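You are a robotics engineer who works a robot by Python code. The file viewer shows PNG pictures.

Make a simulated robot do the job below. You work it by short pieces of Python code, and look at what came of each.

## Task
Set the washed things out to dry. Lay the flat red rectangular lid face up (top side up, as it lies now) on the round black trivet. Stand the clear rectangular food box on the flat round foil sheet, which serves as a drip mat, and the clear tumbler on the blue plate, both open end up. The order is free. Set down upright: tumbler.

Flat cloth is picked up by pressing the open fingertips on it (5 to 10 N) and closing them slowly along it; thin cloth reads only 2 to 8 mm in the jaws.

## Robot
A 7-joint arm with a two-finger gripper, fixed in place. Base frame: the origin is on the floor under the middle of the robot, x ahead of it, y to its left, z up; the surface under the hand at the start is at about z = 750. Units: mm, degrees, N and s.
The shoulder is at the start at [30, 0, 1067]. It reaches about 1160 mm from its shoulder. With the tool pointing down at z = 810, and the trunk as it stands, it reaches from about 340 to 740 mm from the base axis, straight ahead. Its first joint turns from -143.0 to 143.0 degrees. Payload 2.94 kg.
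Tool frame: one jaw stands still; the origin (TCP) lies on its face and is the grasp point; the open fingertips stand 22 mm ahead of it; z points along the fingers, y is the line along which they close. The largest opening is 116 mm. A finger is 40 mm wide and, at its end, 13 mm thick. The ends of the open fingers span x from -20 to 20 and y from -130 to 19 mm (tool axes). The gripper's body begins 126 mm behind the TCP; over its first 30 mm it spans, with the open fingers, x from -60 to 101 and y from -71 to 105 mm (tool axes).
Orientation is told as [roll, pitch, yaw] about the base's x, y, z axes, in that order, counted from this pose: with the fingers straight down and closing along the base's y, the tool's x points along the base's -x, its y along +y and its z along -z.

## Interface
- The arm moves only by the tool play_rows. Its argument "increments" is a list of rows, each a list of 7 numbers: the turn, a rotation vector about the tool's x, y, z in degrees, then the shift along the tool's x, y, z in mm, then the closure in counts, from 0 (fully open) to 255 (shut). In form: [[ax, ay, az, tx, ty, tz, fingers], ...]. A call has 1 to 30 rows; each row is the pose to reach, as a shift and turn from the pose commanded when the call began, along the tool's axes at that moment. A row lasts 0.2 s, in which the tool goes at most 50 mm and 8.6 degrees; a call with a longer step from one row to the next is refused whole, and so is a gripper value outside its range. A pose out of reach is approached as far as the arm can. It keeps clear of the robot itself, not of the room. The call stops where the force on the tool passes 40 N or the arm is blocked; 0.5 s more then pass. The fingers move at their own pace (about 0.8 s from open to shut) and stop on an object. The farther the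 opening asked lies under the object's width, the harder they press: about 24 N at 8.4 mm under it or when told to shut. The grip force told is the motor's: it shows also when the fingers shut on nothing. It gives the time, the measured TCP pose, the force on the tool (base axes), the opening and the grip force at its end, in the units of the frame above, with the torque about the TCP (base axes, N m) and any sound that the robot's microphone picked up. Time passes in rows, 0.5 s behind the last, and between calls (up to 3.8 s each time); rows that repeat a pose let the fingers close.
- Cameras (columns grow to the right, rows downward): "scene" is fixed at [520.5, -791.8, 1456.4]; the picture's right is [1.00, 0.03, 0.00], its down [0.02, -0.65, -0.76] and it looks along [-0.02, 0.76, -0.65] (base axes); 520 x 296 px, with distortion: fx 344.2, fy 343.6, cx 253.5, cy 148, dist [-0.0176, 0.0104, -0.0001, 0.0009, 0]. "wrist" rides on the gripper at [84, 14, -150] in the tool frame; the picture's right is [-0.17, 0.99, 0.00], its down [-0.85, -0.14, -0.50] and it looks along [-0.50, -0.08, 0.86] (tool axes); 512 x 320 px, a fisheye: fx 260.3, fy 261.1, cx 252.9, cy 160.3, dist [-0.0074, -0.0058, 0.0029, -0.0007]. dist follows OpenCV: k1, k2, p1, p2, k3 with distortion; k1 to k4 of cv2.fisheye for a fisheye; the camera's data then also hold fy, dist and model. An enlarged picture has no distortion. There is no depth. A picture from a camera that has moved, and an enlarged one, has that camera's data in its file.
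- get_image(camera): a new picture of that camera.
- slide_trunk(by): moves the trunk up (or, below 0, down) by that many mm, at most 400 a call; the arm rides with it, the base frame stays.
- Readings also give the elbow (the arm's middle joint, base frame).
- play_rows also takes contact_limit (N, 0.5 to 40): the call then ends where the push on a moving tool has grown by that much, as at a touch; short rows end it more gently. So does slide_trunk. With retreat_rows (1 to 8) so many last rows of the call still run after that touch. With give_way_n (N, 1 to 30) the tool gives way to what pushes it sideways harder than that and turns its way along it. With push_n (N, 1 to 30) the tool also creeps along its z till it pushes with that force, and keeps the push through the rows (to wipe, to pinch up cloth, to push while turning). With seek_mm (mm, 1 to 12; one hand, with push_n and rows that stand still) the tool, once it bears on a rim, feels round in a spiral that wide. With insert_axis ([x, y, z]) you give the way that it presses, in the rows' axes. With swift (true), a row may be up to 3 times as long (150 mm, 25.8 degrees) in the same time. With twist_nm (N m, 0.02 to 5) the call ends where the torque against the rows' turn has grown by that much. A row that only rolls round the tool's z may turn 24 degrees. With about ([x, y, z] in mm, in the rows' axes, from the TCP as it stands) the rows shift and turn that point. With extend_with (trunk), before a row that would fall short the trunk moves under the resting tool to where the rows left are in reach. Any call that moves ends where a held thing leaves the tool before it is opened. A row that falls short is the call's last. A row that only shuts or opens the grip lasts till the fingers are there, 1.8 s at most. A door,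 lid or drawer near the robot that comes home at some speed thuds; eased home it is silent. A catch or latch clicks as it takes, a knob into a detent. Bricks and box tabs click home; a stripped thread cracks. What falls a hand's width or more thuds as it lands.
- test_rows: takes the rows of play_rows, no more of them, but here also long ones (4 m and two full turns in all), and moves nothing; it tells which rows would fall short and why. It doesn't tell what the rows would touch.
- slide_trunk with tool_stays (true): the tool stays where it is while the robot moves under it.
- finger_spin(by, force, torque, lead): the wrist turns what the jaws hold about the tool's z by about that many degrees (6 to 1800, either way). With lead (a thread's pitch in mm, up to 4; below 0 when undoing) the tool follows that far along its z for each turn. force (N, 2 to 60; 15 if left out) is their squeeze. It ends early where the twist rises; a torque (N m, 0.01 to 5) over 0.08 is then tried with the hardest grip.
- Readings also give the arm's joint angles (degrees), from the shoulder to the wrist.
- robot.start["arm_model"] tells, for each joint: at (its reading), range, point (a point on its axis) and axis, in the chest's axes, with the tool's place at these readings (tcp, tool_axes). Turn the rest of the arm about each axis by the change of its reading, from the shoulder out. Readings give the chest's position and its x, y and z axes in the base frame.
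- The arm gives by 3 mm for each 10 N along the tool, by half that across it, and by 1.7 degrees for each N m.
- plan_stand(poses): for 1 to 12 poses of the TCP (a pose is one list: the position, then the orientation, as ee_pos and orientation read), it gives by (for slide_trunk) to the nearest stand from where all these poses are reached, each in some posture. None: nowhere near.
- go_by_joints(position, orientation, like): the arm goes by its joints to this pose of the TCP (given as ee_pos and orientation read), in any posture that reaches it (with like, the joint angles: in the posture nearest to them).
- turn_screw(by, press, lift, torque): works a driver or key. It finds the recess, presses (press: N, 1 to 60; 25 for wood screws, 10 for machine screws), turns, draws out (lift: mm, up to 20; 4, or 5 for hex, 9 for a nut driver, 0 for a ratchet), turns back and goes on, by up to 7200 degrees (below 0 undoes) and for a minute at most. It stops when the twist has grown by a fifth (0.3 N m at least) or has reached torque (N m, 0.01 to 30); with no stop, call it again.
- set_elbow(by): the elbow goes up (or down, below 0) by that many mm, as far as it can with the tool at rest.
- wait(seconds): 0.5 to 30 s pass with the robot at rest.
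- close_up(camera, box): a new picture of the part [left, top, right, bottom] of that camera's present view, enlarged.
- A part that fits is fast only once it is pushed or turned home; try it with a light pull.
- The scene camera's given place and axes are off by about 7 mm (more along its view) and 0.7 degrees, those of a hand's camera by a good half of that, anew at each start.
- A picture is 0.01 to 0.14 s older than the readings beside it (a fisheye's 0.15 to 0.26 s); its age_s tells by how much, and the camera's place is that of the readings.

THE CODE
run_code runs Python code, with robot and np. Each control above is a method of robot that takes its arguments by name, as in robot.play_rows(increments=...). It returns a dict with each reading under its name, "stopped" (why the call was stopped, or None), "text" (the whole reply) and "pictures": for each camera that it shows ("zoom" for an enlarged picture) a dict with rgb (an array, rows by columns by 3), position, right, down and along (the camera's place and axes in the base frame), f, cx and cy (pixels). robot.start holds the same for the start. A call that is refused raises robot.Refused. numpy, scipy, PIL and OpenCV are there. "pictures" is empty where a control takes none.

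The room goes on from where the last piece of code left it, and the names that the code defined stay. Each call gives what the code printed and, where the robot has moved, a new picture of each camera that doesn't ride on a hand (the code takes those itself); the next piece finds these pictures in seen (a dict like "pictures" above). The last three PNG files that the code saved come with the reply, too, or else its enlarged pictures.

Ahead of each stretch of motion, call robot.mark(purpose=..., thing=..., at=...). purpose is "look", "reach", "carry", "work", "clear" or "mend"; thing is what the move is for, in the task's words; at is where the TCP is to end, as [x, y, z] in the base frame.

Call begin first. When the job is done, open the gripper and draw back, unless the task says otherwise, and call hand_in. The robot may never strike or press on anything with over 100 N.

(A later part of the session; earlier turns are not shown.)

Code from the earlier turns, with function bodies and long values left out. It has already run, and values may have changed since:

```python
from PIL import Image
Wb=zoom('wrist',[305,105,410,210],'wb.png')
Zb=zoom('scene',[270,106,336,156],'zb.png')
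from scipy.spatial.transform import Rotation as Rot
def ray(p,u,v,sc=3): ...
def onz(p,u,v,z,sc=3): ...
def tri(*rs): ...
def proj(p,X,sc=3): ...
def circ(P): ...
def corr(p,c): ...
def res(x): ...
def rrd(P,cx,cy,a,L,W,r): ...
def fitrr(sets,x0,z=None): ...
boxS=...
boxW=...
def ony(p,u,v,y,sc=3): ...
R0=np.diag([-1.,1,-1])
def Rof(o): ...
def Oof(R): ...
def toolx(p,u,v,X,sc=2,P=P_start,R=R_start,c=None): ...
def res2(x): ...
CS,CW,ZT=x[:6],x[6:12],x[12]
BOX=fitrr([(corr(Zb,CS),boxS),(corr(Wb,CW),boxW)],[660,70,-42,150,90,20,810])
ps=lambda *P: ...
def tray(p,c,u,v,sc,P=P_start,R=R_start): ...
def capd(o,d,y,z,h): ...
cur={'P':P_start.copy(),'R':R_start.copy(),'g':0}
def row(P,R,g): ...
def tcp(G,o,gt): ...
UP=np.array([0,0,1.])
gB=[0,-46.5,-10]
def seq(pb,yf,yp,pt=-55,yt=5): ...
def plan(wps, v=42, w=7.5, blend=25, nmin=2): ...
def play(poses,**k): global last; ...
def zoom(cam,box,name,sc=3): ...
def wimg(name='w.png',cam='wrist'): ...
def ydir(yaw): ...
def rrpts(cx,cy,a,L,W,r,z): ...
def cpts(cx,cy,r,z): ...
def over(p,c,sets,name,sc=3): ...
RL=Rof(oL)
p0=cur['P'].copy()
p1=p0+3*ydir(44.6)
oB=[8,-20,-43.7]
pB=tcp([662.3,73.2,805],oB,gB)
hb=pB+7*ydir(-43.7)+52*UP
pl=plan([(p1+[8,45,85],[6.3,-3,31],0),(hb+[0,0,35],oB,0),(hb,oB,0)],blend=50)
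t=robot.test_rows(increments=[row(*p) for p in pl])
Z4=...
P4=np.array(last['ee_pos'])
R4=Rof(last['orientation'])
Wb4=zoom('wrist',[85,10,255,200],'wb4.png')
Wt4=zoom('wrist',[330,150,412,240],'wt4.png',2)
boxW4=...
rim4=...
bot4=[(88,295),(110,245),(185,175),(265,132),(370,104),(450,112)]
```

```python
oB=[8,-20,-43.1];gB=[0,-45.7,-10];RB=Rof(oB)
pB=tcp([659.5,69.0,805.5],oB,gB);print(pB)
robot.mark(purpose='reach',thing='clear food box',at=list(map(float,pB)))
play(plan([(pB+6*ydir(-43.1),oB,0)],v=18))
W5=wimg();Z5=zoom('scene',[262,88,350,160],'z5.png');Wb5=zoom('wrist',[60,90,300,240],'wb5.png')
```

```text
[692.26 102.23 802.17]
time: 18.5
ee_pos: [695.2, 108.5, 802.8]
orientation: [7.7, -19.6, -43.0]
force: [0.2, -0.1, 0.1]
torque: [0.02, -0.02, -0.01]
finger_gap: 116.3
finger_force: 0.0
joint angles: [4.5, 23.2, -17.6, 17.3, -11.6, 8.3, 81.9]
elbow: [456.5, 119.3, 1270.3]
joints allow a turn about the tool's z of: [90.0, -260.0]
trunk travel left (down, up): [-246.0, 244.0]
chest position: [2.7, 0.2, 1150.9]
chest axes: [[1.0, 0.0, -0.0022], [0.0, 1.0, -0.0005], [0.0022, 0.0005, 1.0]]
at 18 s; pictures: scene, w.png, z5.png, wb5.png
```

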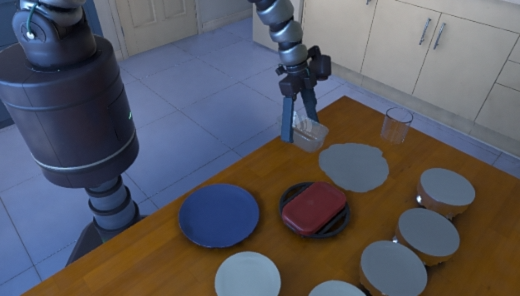

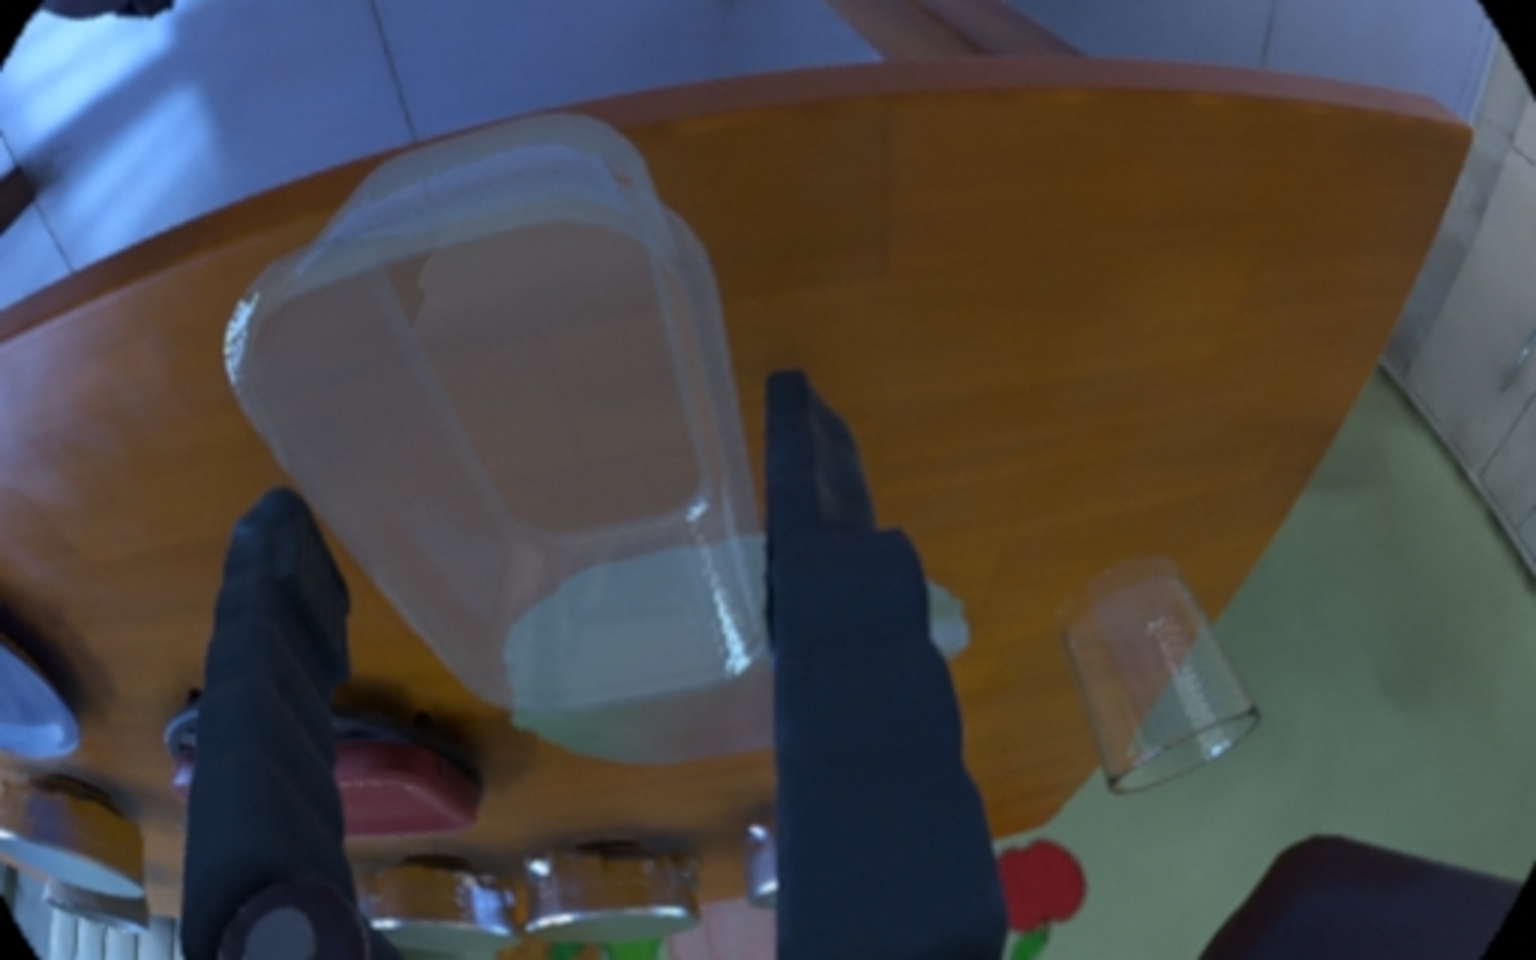

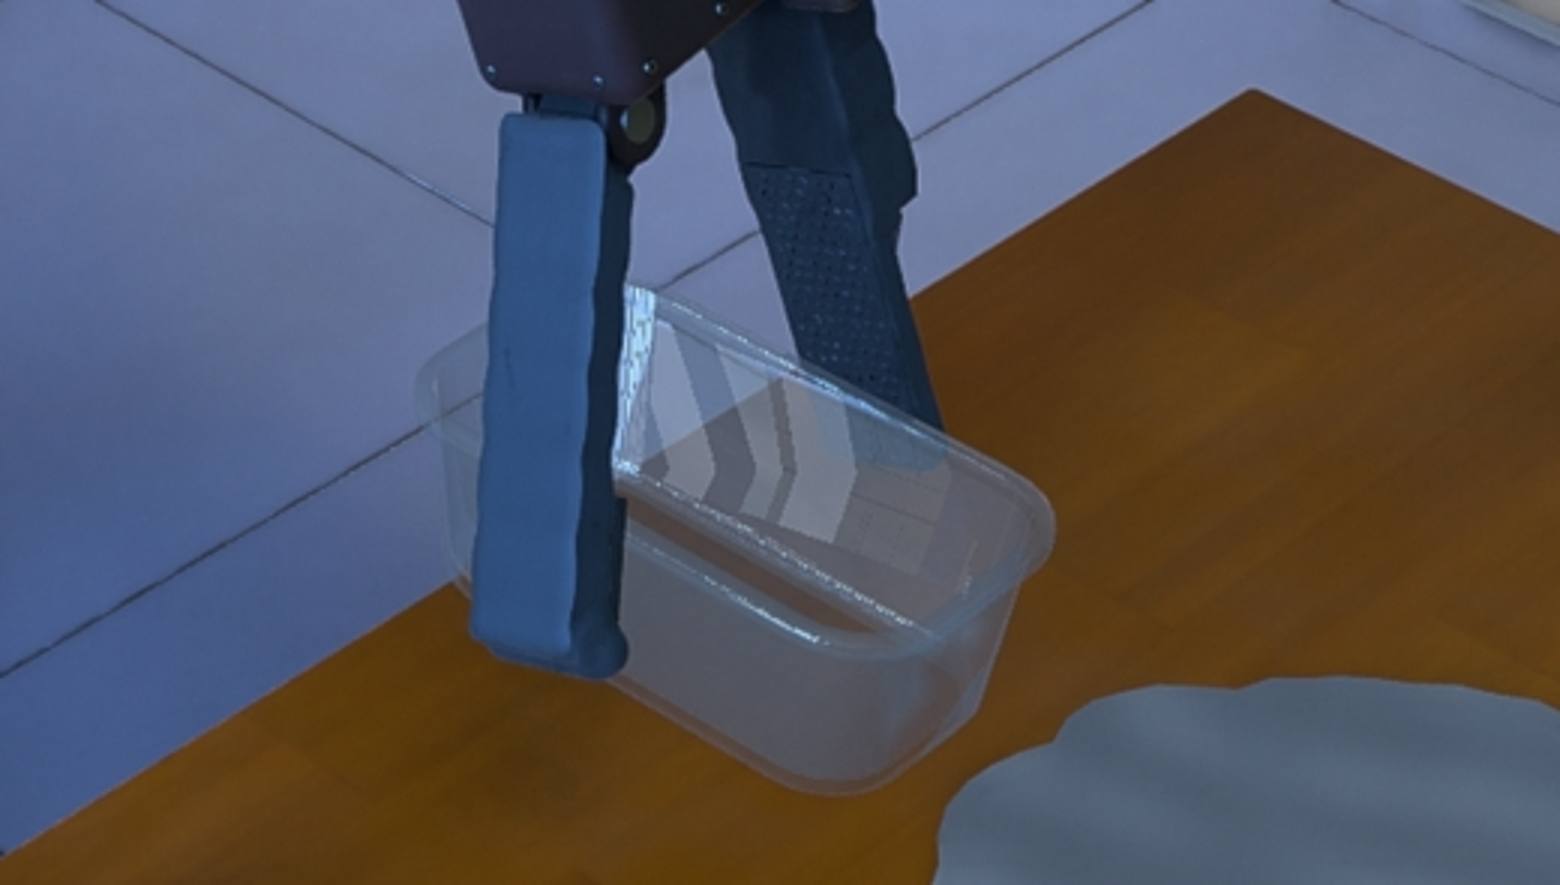

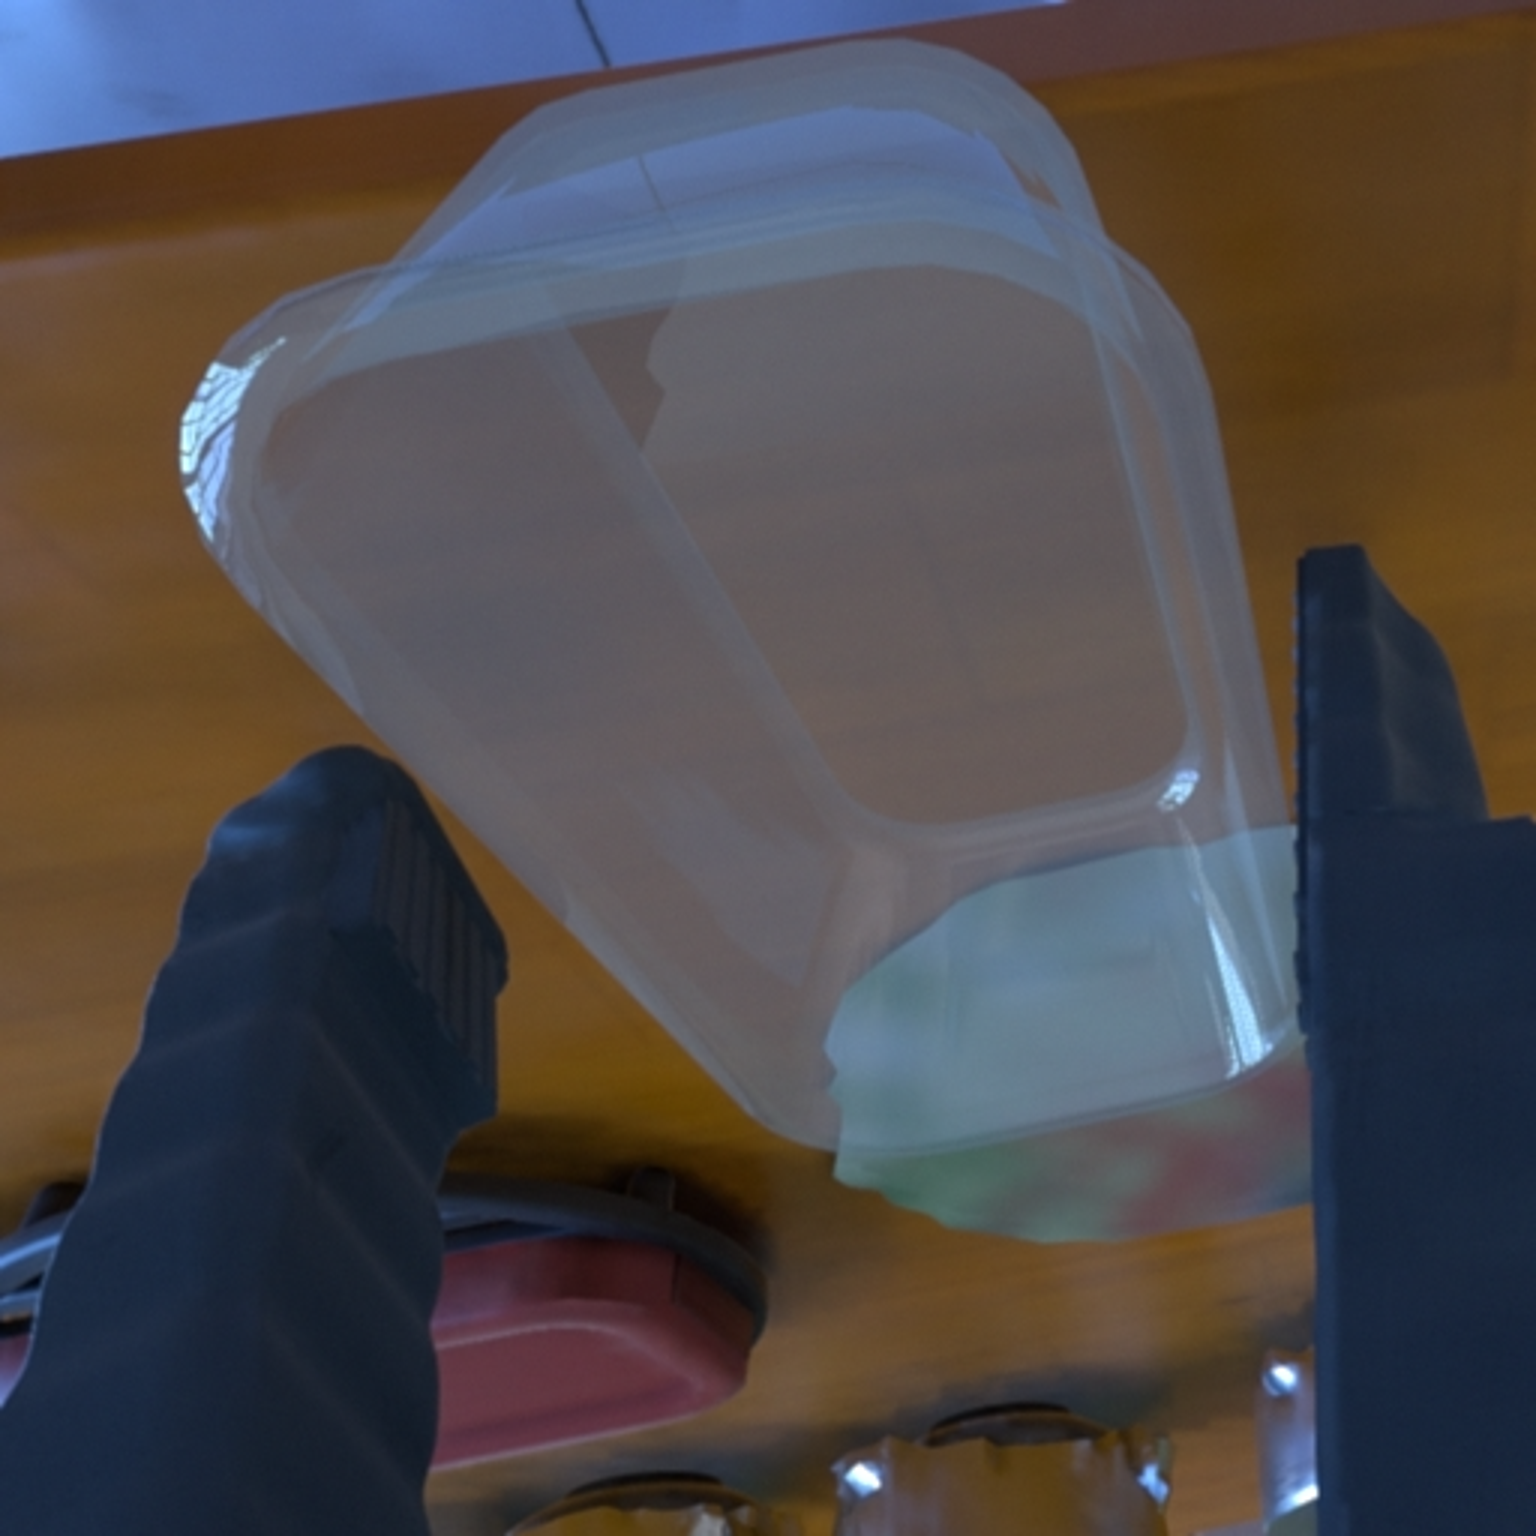

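```python
boxW5=[(180,440),(215,358),(285,298),(390,265),(620,225),(1110,238),(1190,335),(1215,410),(1255,640),(1288,820),(1200,1095),(1050,1125),(880,1153),(760,1120),(570,925),(400,755),(230,580)]
BOX5=fitrr([(corr(Wb4,CW),boxW4),(corr(Wb5,CW),boxW5)],BOX[0]);print(BOX5)
print([toolx(Wb5,u,v,15,3) for u,v in [(1255,640),(1265,700),(1275,750)]])
pgB=cur['P']-4.5*ydir(-43.1)
play([((cur['P']+pgB)/2,RB,15),(pgB,RB,32),(pgB,RB,50),(pgB,RB,72)])
Z5=zoom('scene',[262,88,350,160],'z5.png');Wb6=zoom('wrist',[60,90,300,240],'wb5.png')
```

```text
(array([656.23,  74.33, -43.23, 160.43,  88.52,  26.15, 811.86]), np.float64(0.7533153186630699))
[array([ 15.  , 359.13, -32.84]), array([ 15.  , 359.84, -21.61]), array([ 15.  , 360.11, -12.64])]
time: 20.0
ee_pos: [692.3, 105.2, 803.4]
orientation: [8.1, -20.0, -43.0]
force: [-0.4, -1.5, 0.9]
mean force: [0.27, 0.3, 0.04]
torque: [0.05, -0.01, -0.02]
finger_gap: 97.9
finger_force: 23.4
joint angles: [4.7, 22.9, -17.7, 17.8, -11.7, 7.7, 82.4]
elbow: [457.1, 124.3, 1270.4]
joints allow a turn about the tool's z of: [90.0, -260.0]
trunk travel left (down, up): [-246.0, 244.0]
chest position: [2.7, 0.2, 1150.9]
chest axes: [[1.0, 0.0, -0.0023], [0.0, 1.0, -0.0005], [0.0023, 0.0005, 1.0]]
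at 20 s; pictures: scene, z5.png, wb5.png
```

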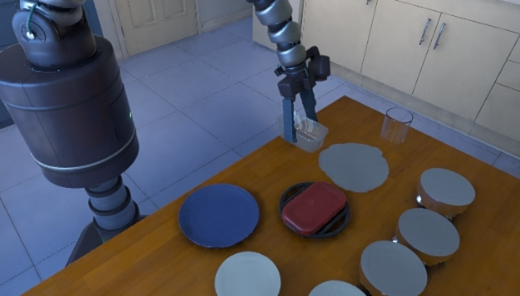

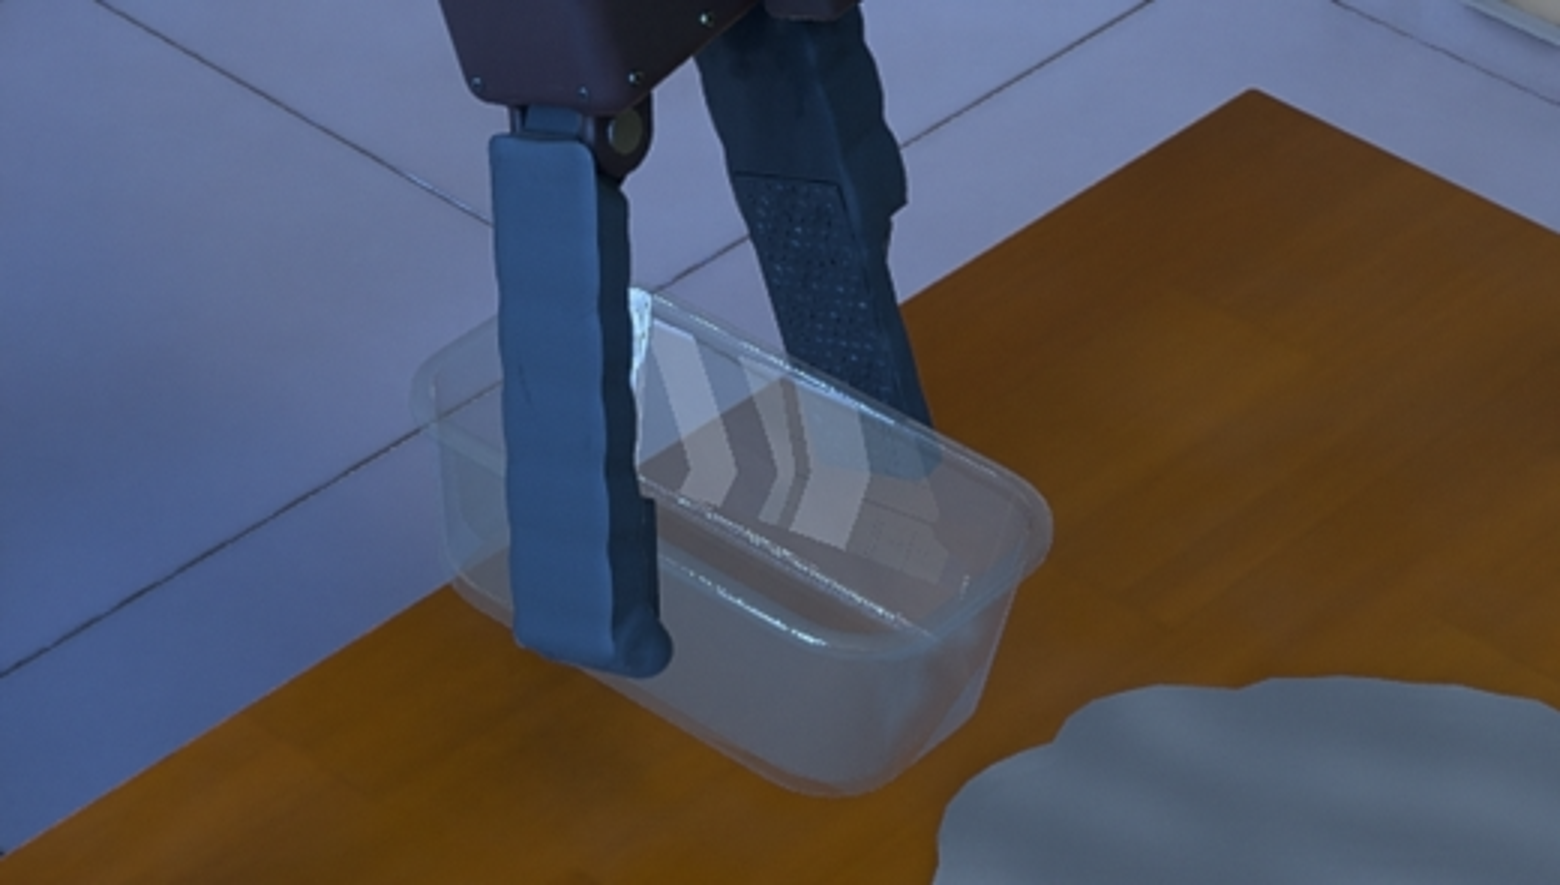

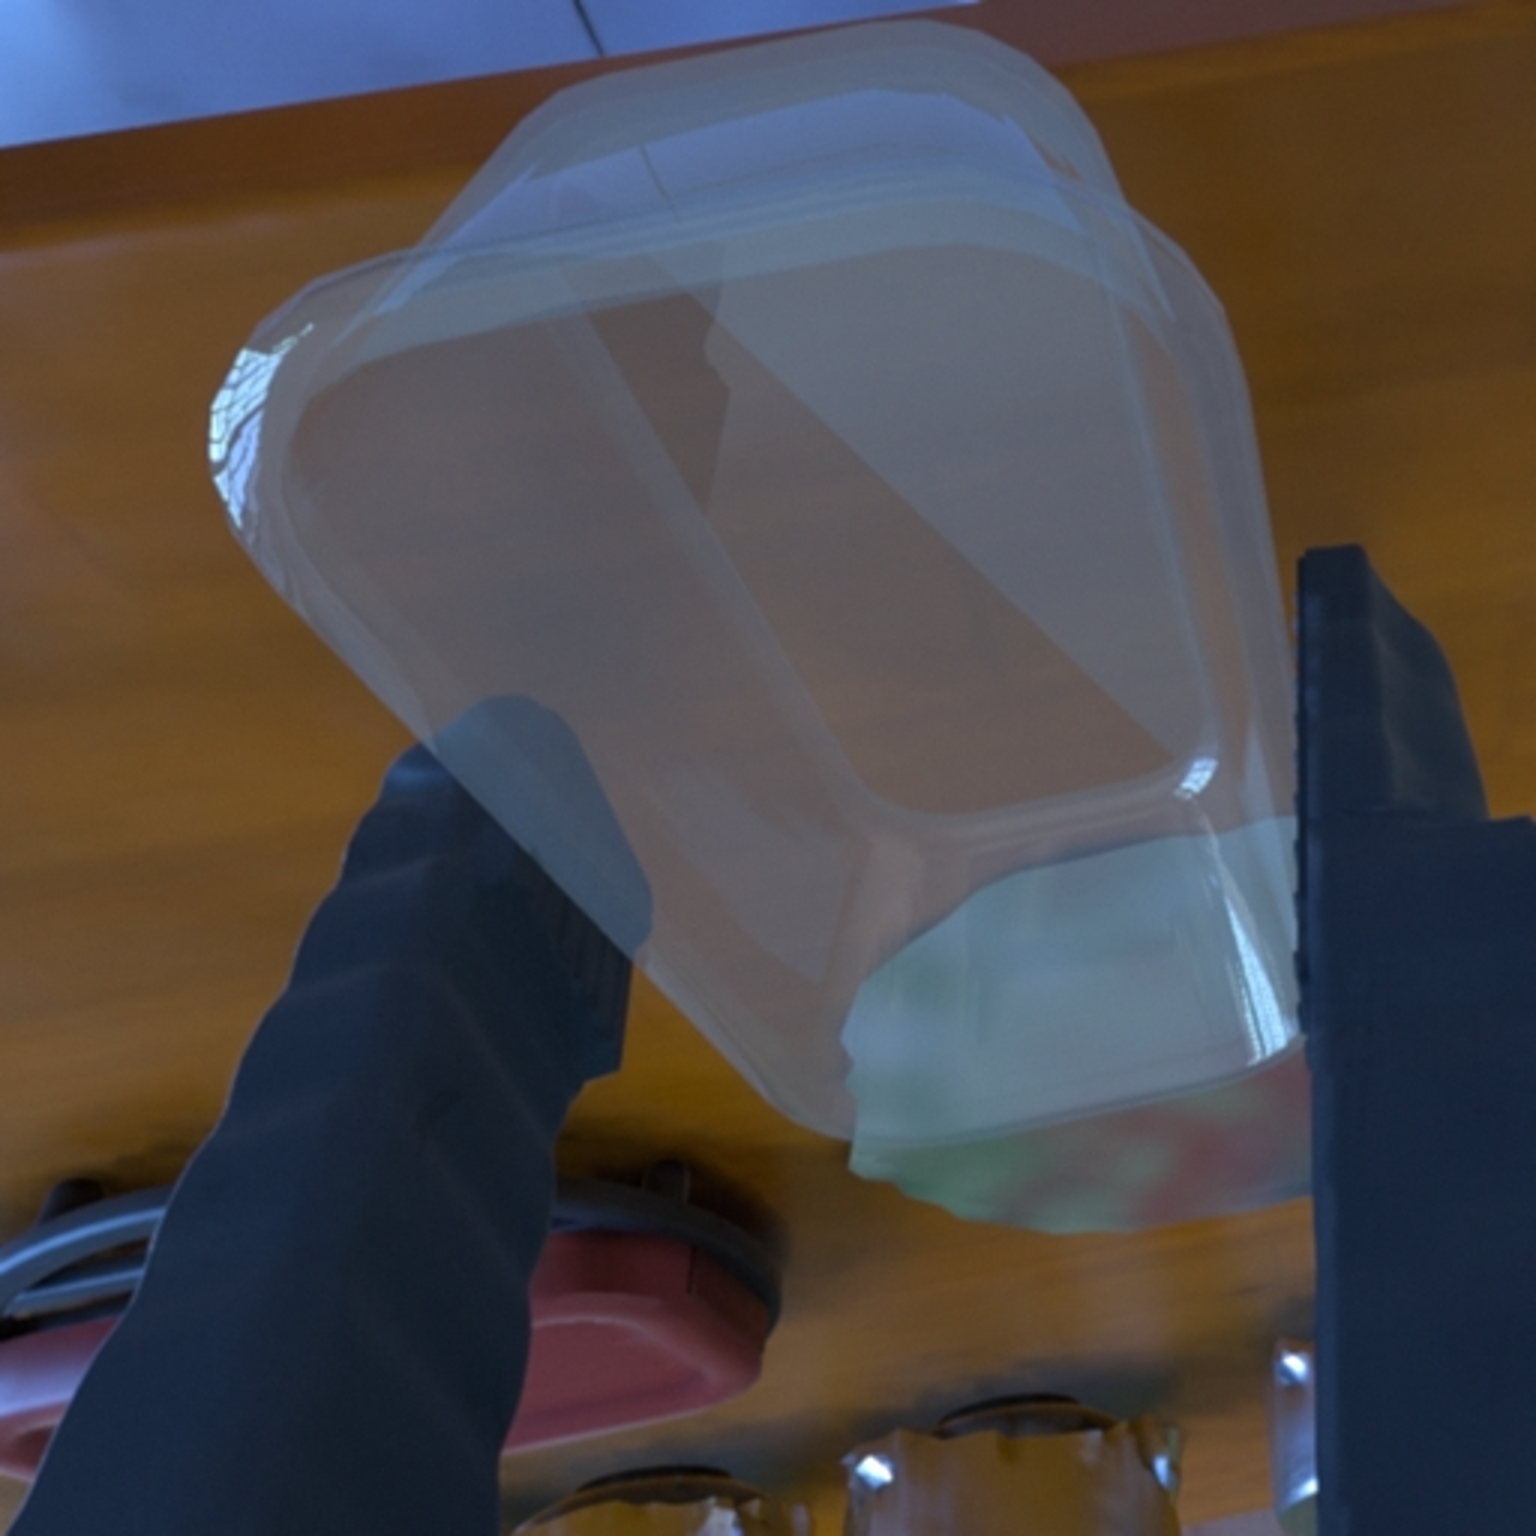

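```python
gBx=RB.T@(np.array([659.3,69.8,807])-pgB);print(gBx)
oF=[8,-20,-15];pF=tcp([813,-43,807],oF,gBx);print(pF)
robot.mark(purpose='carry',thing='clear food box',at=list(map(float,pF)))
pl=plan([(pgB+45*UP,oB,72),(pF+45*UP,oF,72),(pF+13*UP,oF,72)],v=28,w=6,blend=30)
t=robot.test_rows(increments=[row(*p) for p in pl]+[row(pF-5*UP,Rof(oF),72)]);print(t['text'])
if 'every row' in t['text']:
    play(pl)
    W7=wimg();over(W7,CW,[cpts(814.3,-42,105,751)],'w.png')
    Z7=zoom('scene',[308,118,404,200],'z7.png')
```

```text
[  0.14 -46.51 -11.78]
[827.18   2.58 802.17]
every row is in reach
time: 21.9
ee_pos: [791.7, 30.5, 849.4]
orientation: [7.6, -19.6, -22.0]
force: [0.1, -1.0, 0.3]
torque: [-0.01, 0.04, 0.01]
finger_gap: 83.8
finger_force: 0.1
joint angles: [0.6, 24.9, -2.6, 12.5, -0.8, 11.4, 25.8]
elbow: [507.5, 21.3, 1276.3]
joints allow a turn about the tool's z of: [160.0, -210.0]
trunk travel left (down, up): [-246.0, 244.0]
chest position: [2.9, -0.2, 1150.9]
chest axes: [[1.0, 0.0001, -0.0024], [-0.0001, 1.0, -0.0002], [0.0024, 0.0002, 1.0]]
stopped in row 8: the held thing left the tool; the commanded pose is now the measured one
(resynced)
at 22 s; pictures: scene, w.png, z7.png
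```

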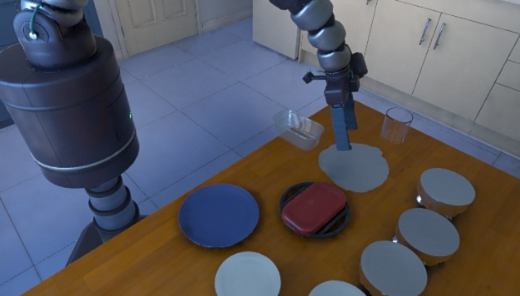

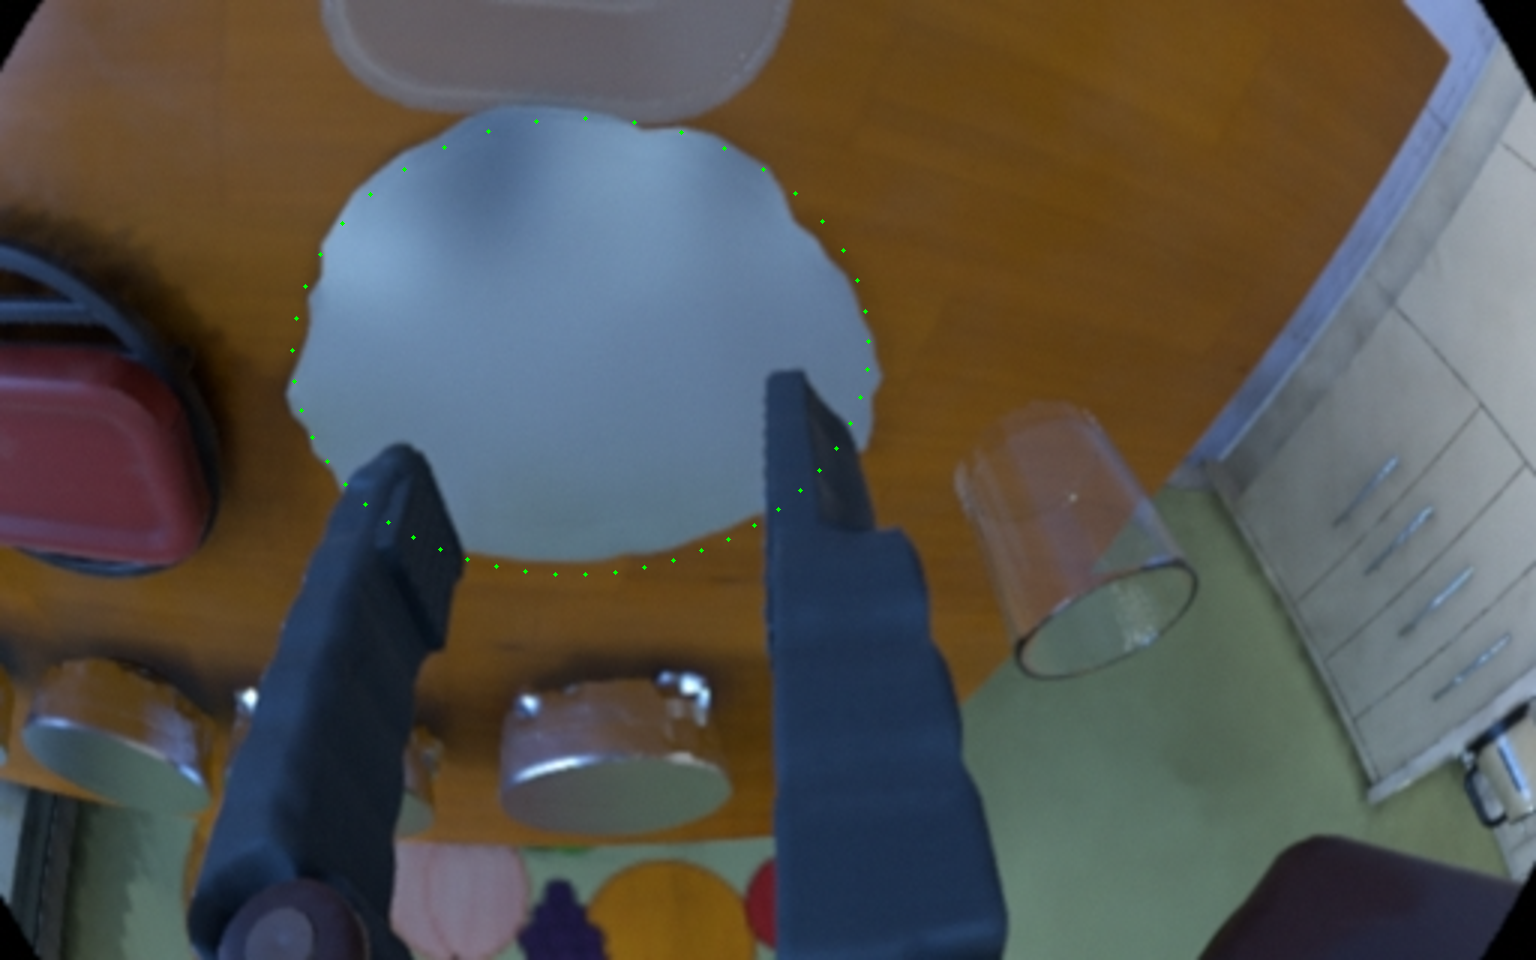

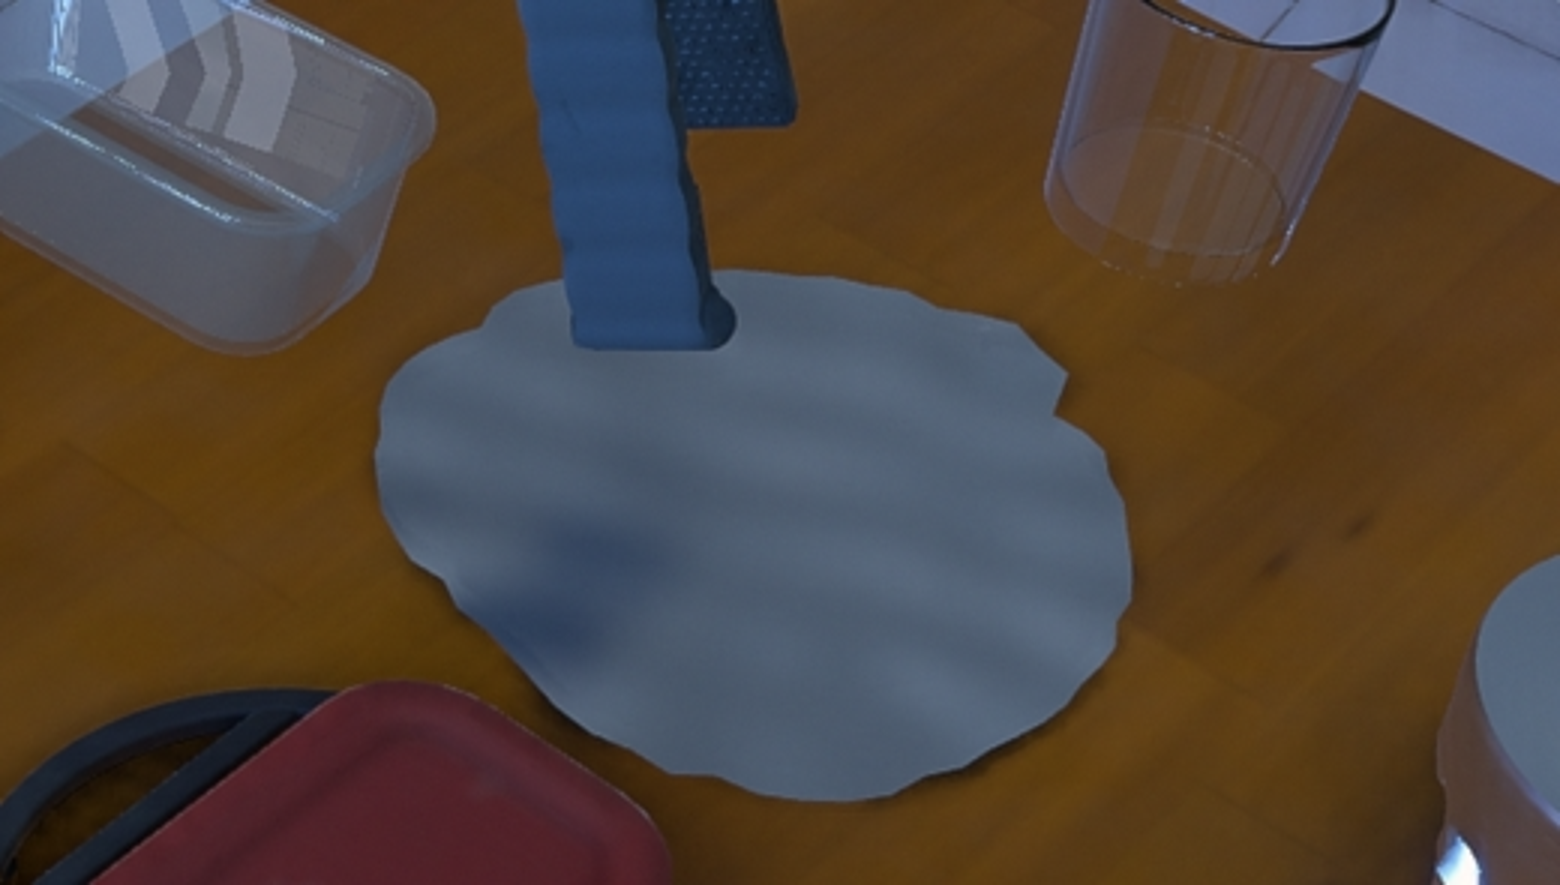

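```python
Zb2=zoom('scene',[270,106,336,156],'zb.png')
b=fitrr([(corr(Wb5,CW),boxW5)],BOX[0],z=808)[0];print(b)
p=corr(Wb5,CW)
print('floor inner',rrd([onz(p,*q,753) for q in [(1095,330),(1140,520),(1188,720),(570,330),(700,560),(830,780)]],*b[:6]))
print('outer bottom',rrd([onz(p,*q,752) for q in [(1100,230),(1075,150),(700,72),(860,42)]],*b[:6]))
print('rim inner',rrd([onz(p,*q,808) for q in [(1163,440),(1140,345),(900,262),(600,315),(400,357),(258,460)]],*b[:6]))
im=Image.fromarray(Wb5['rgb']).crop((300,40,460,380)).resize((640,1360),Image.BICUBIC);from PIL import ImageOps;ImageOps.autocontrast(im).save('c.png')
```

```text
[658.63  70.1  -43.36 166.62  91.84  26.95 806.52]
floor inner [-12.01 -12.39 -12.8  -15.8  -14.97 -14.74]
outer bottom [ -8.33  -9.1  -10.12 -10.19]
rim inner [-5.51 -4.48 -7.27 -7.   -7.21 -5.56]
at 22 s; pictures: zb.png, c.png
```

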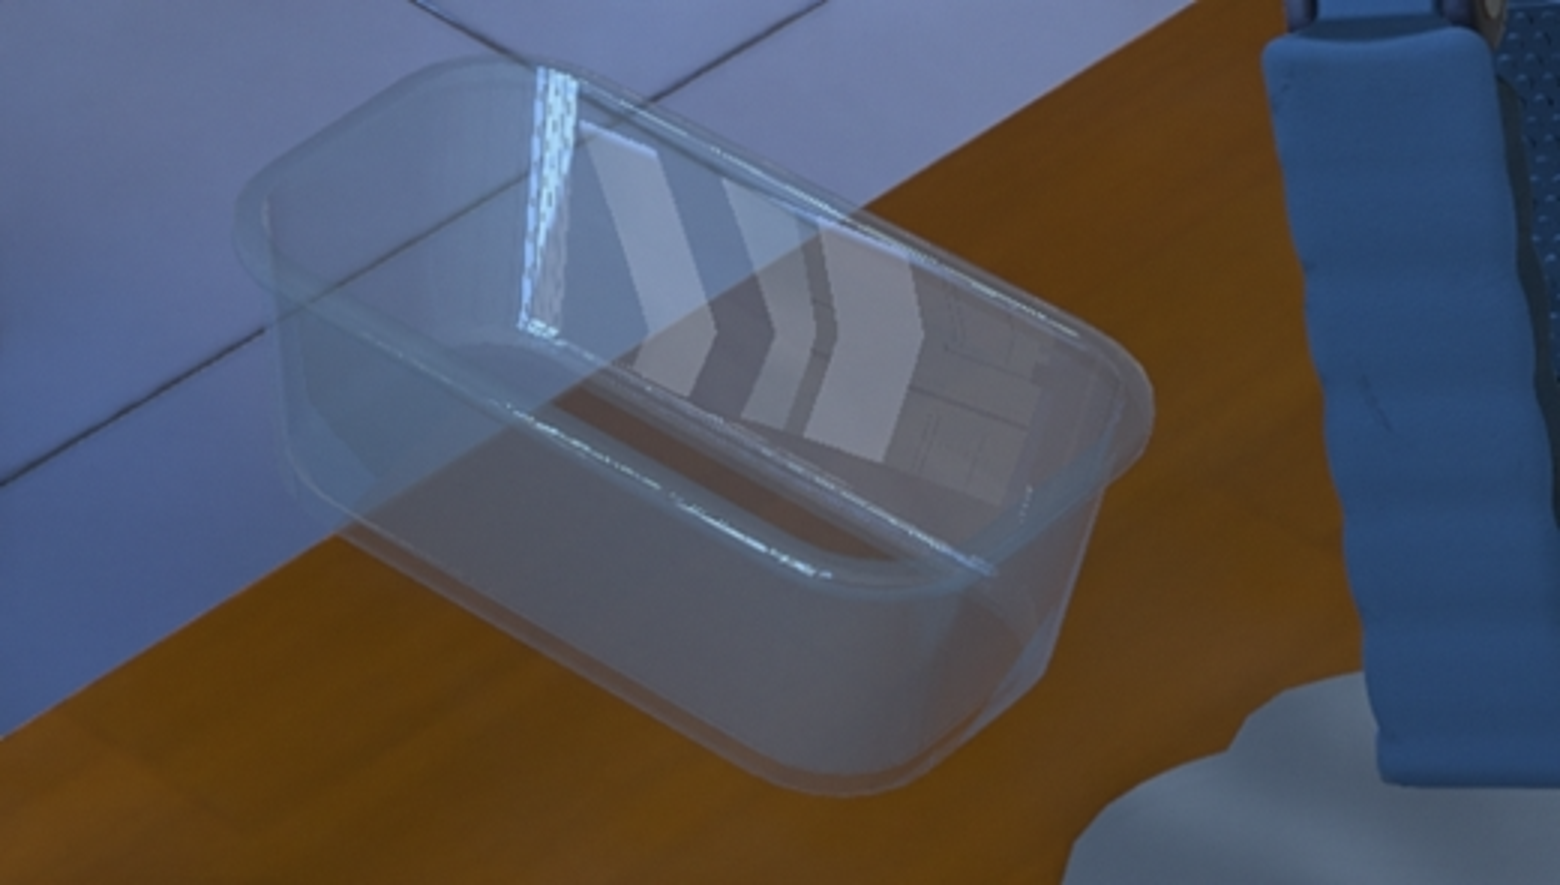

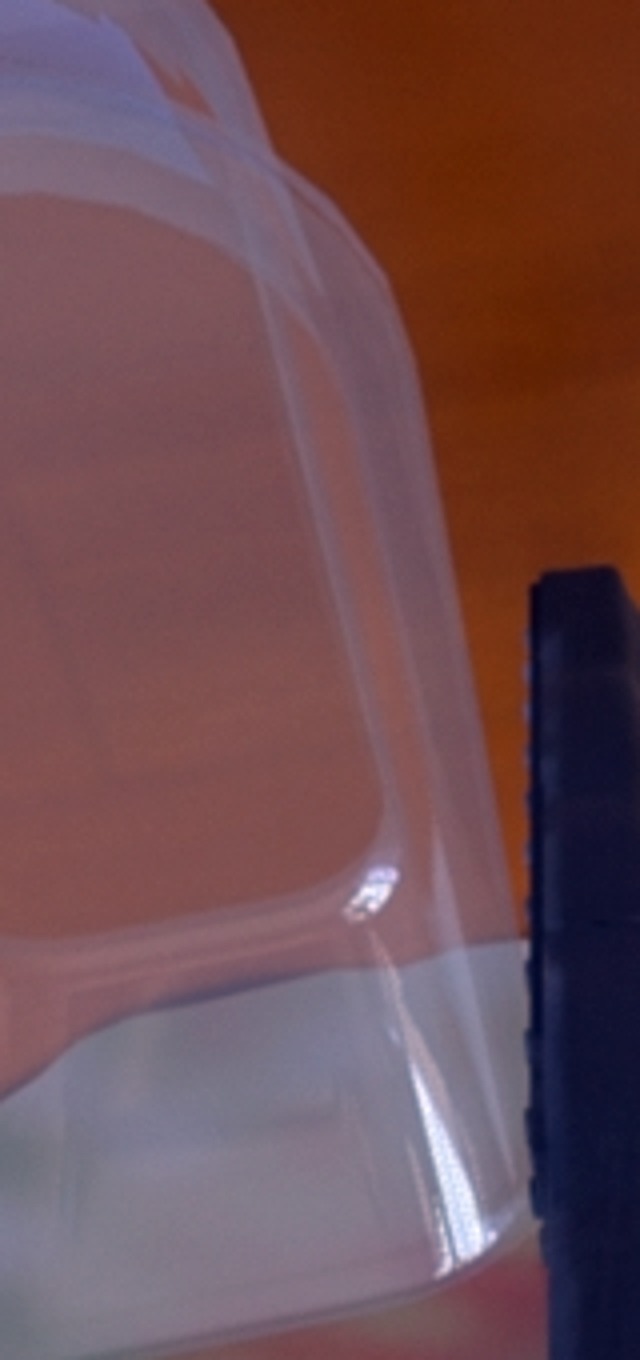

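```python
boxS2=[(232,232),(250,180),(340,120),(420,70),(500,55),(580,75),(865,208),(1020,285),(1110,338),(1154,405),(1130,468),(880,600),(810,590),(260,280)]
a=fitrr([(corr(Zb,CS),boxS)],BOX[0],z=807)[0];b2=fitrr([(corr(Zb2,CS),boxS2)],BOX[0],z=807)[0];print(a,b2)
cB=np.array([658.6,70.1])+b2[:2]-a[:2];yB=-43.3+b2[2]-a[2];print(cB,yB)
def owall(yaw,pitch=-20,roll=5.5):
    return list(Oof((Rot.from_euler('z',yaw,degrees=True)*Rot.from_euler('x',roll,degrees=True)*Rot.from_euler('y',pitch,degrees=True)).as_matrix()@R0))
def xdir(yaw): return np.array([np.cos(np.radians(yaw)),np.sin(np.radians(yaw)),0])
def pwall(c,yaw): return np.array([*c,789.])-37.9*ydir(yaw)-3*xdir(yaw)
oB=owall(yB);pB=pwall(cB,yB);oF=owall(-20);pF=pwall([812.5,-42],-20);print(oB,pB,pF)
hb=pB+12*ydir(yB)+62*UP
pl=plan([((cur['P']+hb)/2+18*UP,list((np.array(oB)+Oof(cur['R']))/2),125),(hb,oB,160)],v=32,blend=60)
t=robot.test_rows(increments=[row(*p) for p in pl]+[row(pB,Rof(oB),160),row(pB+40*UP,Rof(oB),160),row(pF+40*UP,Rof(oF),160),row(pF-5*UP,Rof(oF),160)]);print(t['text'])
if 'every row' in t['text']:
    robot.mark(purpose='mend',thing='clear food box',at=list(map(float,pB)))
    play(pl)
    W8=wimg();over(W8,CW,[rrpts(*cB,yB,166,91.5,27,808)],'w.png')
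    Wb8=zoom('wrist',[195,15,400,205],'wb8.png')
```

```text
[661.19  72.15 -44.25 164.82  95.19  29.48 806.52] [648.53  79.06 -42.45 165.61  95.36  30.91 806.52]
[645.94  77.01] -41.502420308114786
[np.float64(5.850602276498484), np.float64(-19.904021726845947), np.float64(-43.5003734179405)] [618.58  50.62 789.  ] [796.72 -76.59 789.  ]
every row is in reach
time: 23.9
ee_pos: [626.0, 58.1, 847.8]
orientation: [5.8, -20.0, -43.5]
force: [0.1, 1.2, -0.4]
torque: [-0.04, 0.04, 0.01]
finger_gap: 44.8
finger_force: 0.0
joint angles: [-0.7, 18.1, -15.2, 24.2, 0.6, 4.2, 69.9]
elbow: [419.9, 120.7, 1332.5]
joints allow a turn about the tool's z of: [120.0, -280.0]
trunk travel left (down, up): [-246.0, 244.0]
chest position: [2.4, 0.2, 1150.9]
chest axes: [[1.0, -0.0001, -0.002], [0.0001, 1.0, -0.0005], [0.002, 0.0005, 1.0]]
at 24 s; pictures: scene, w.png, wb8.png
```

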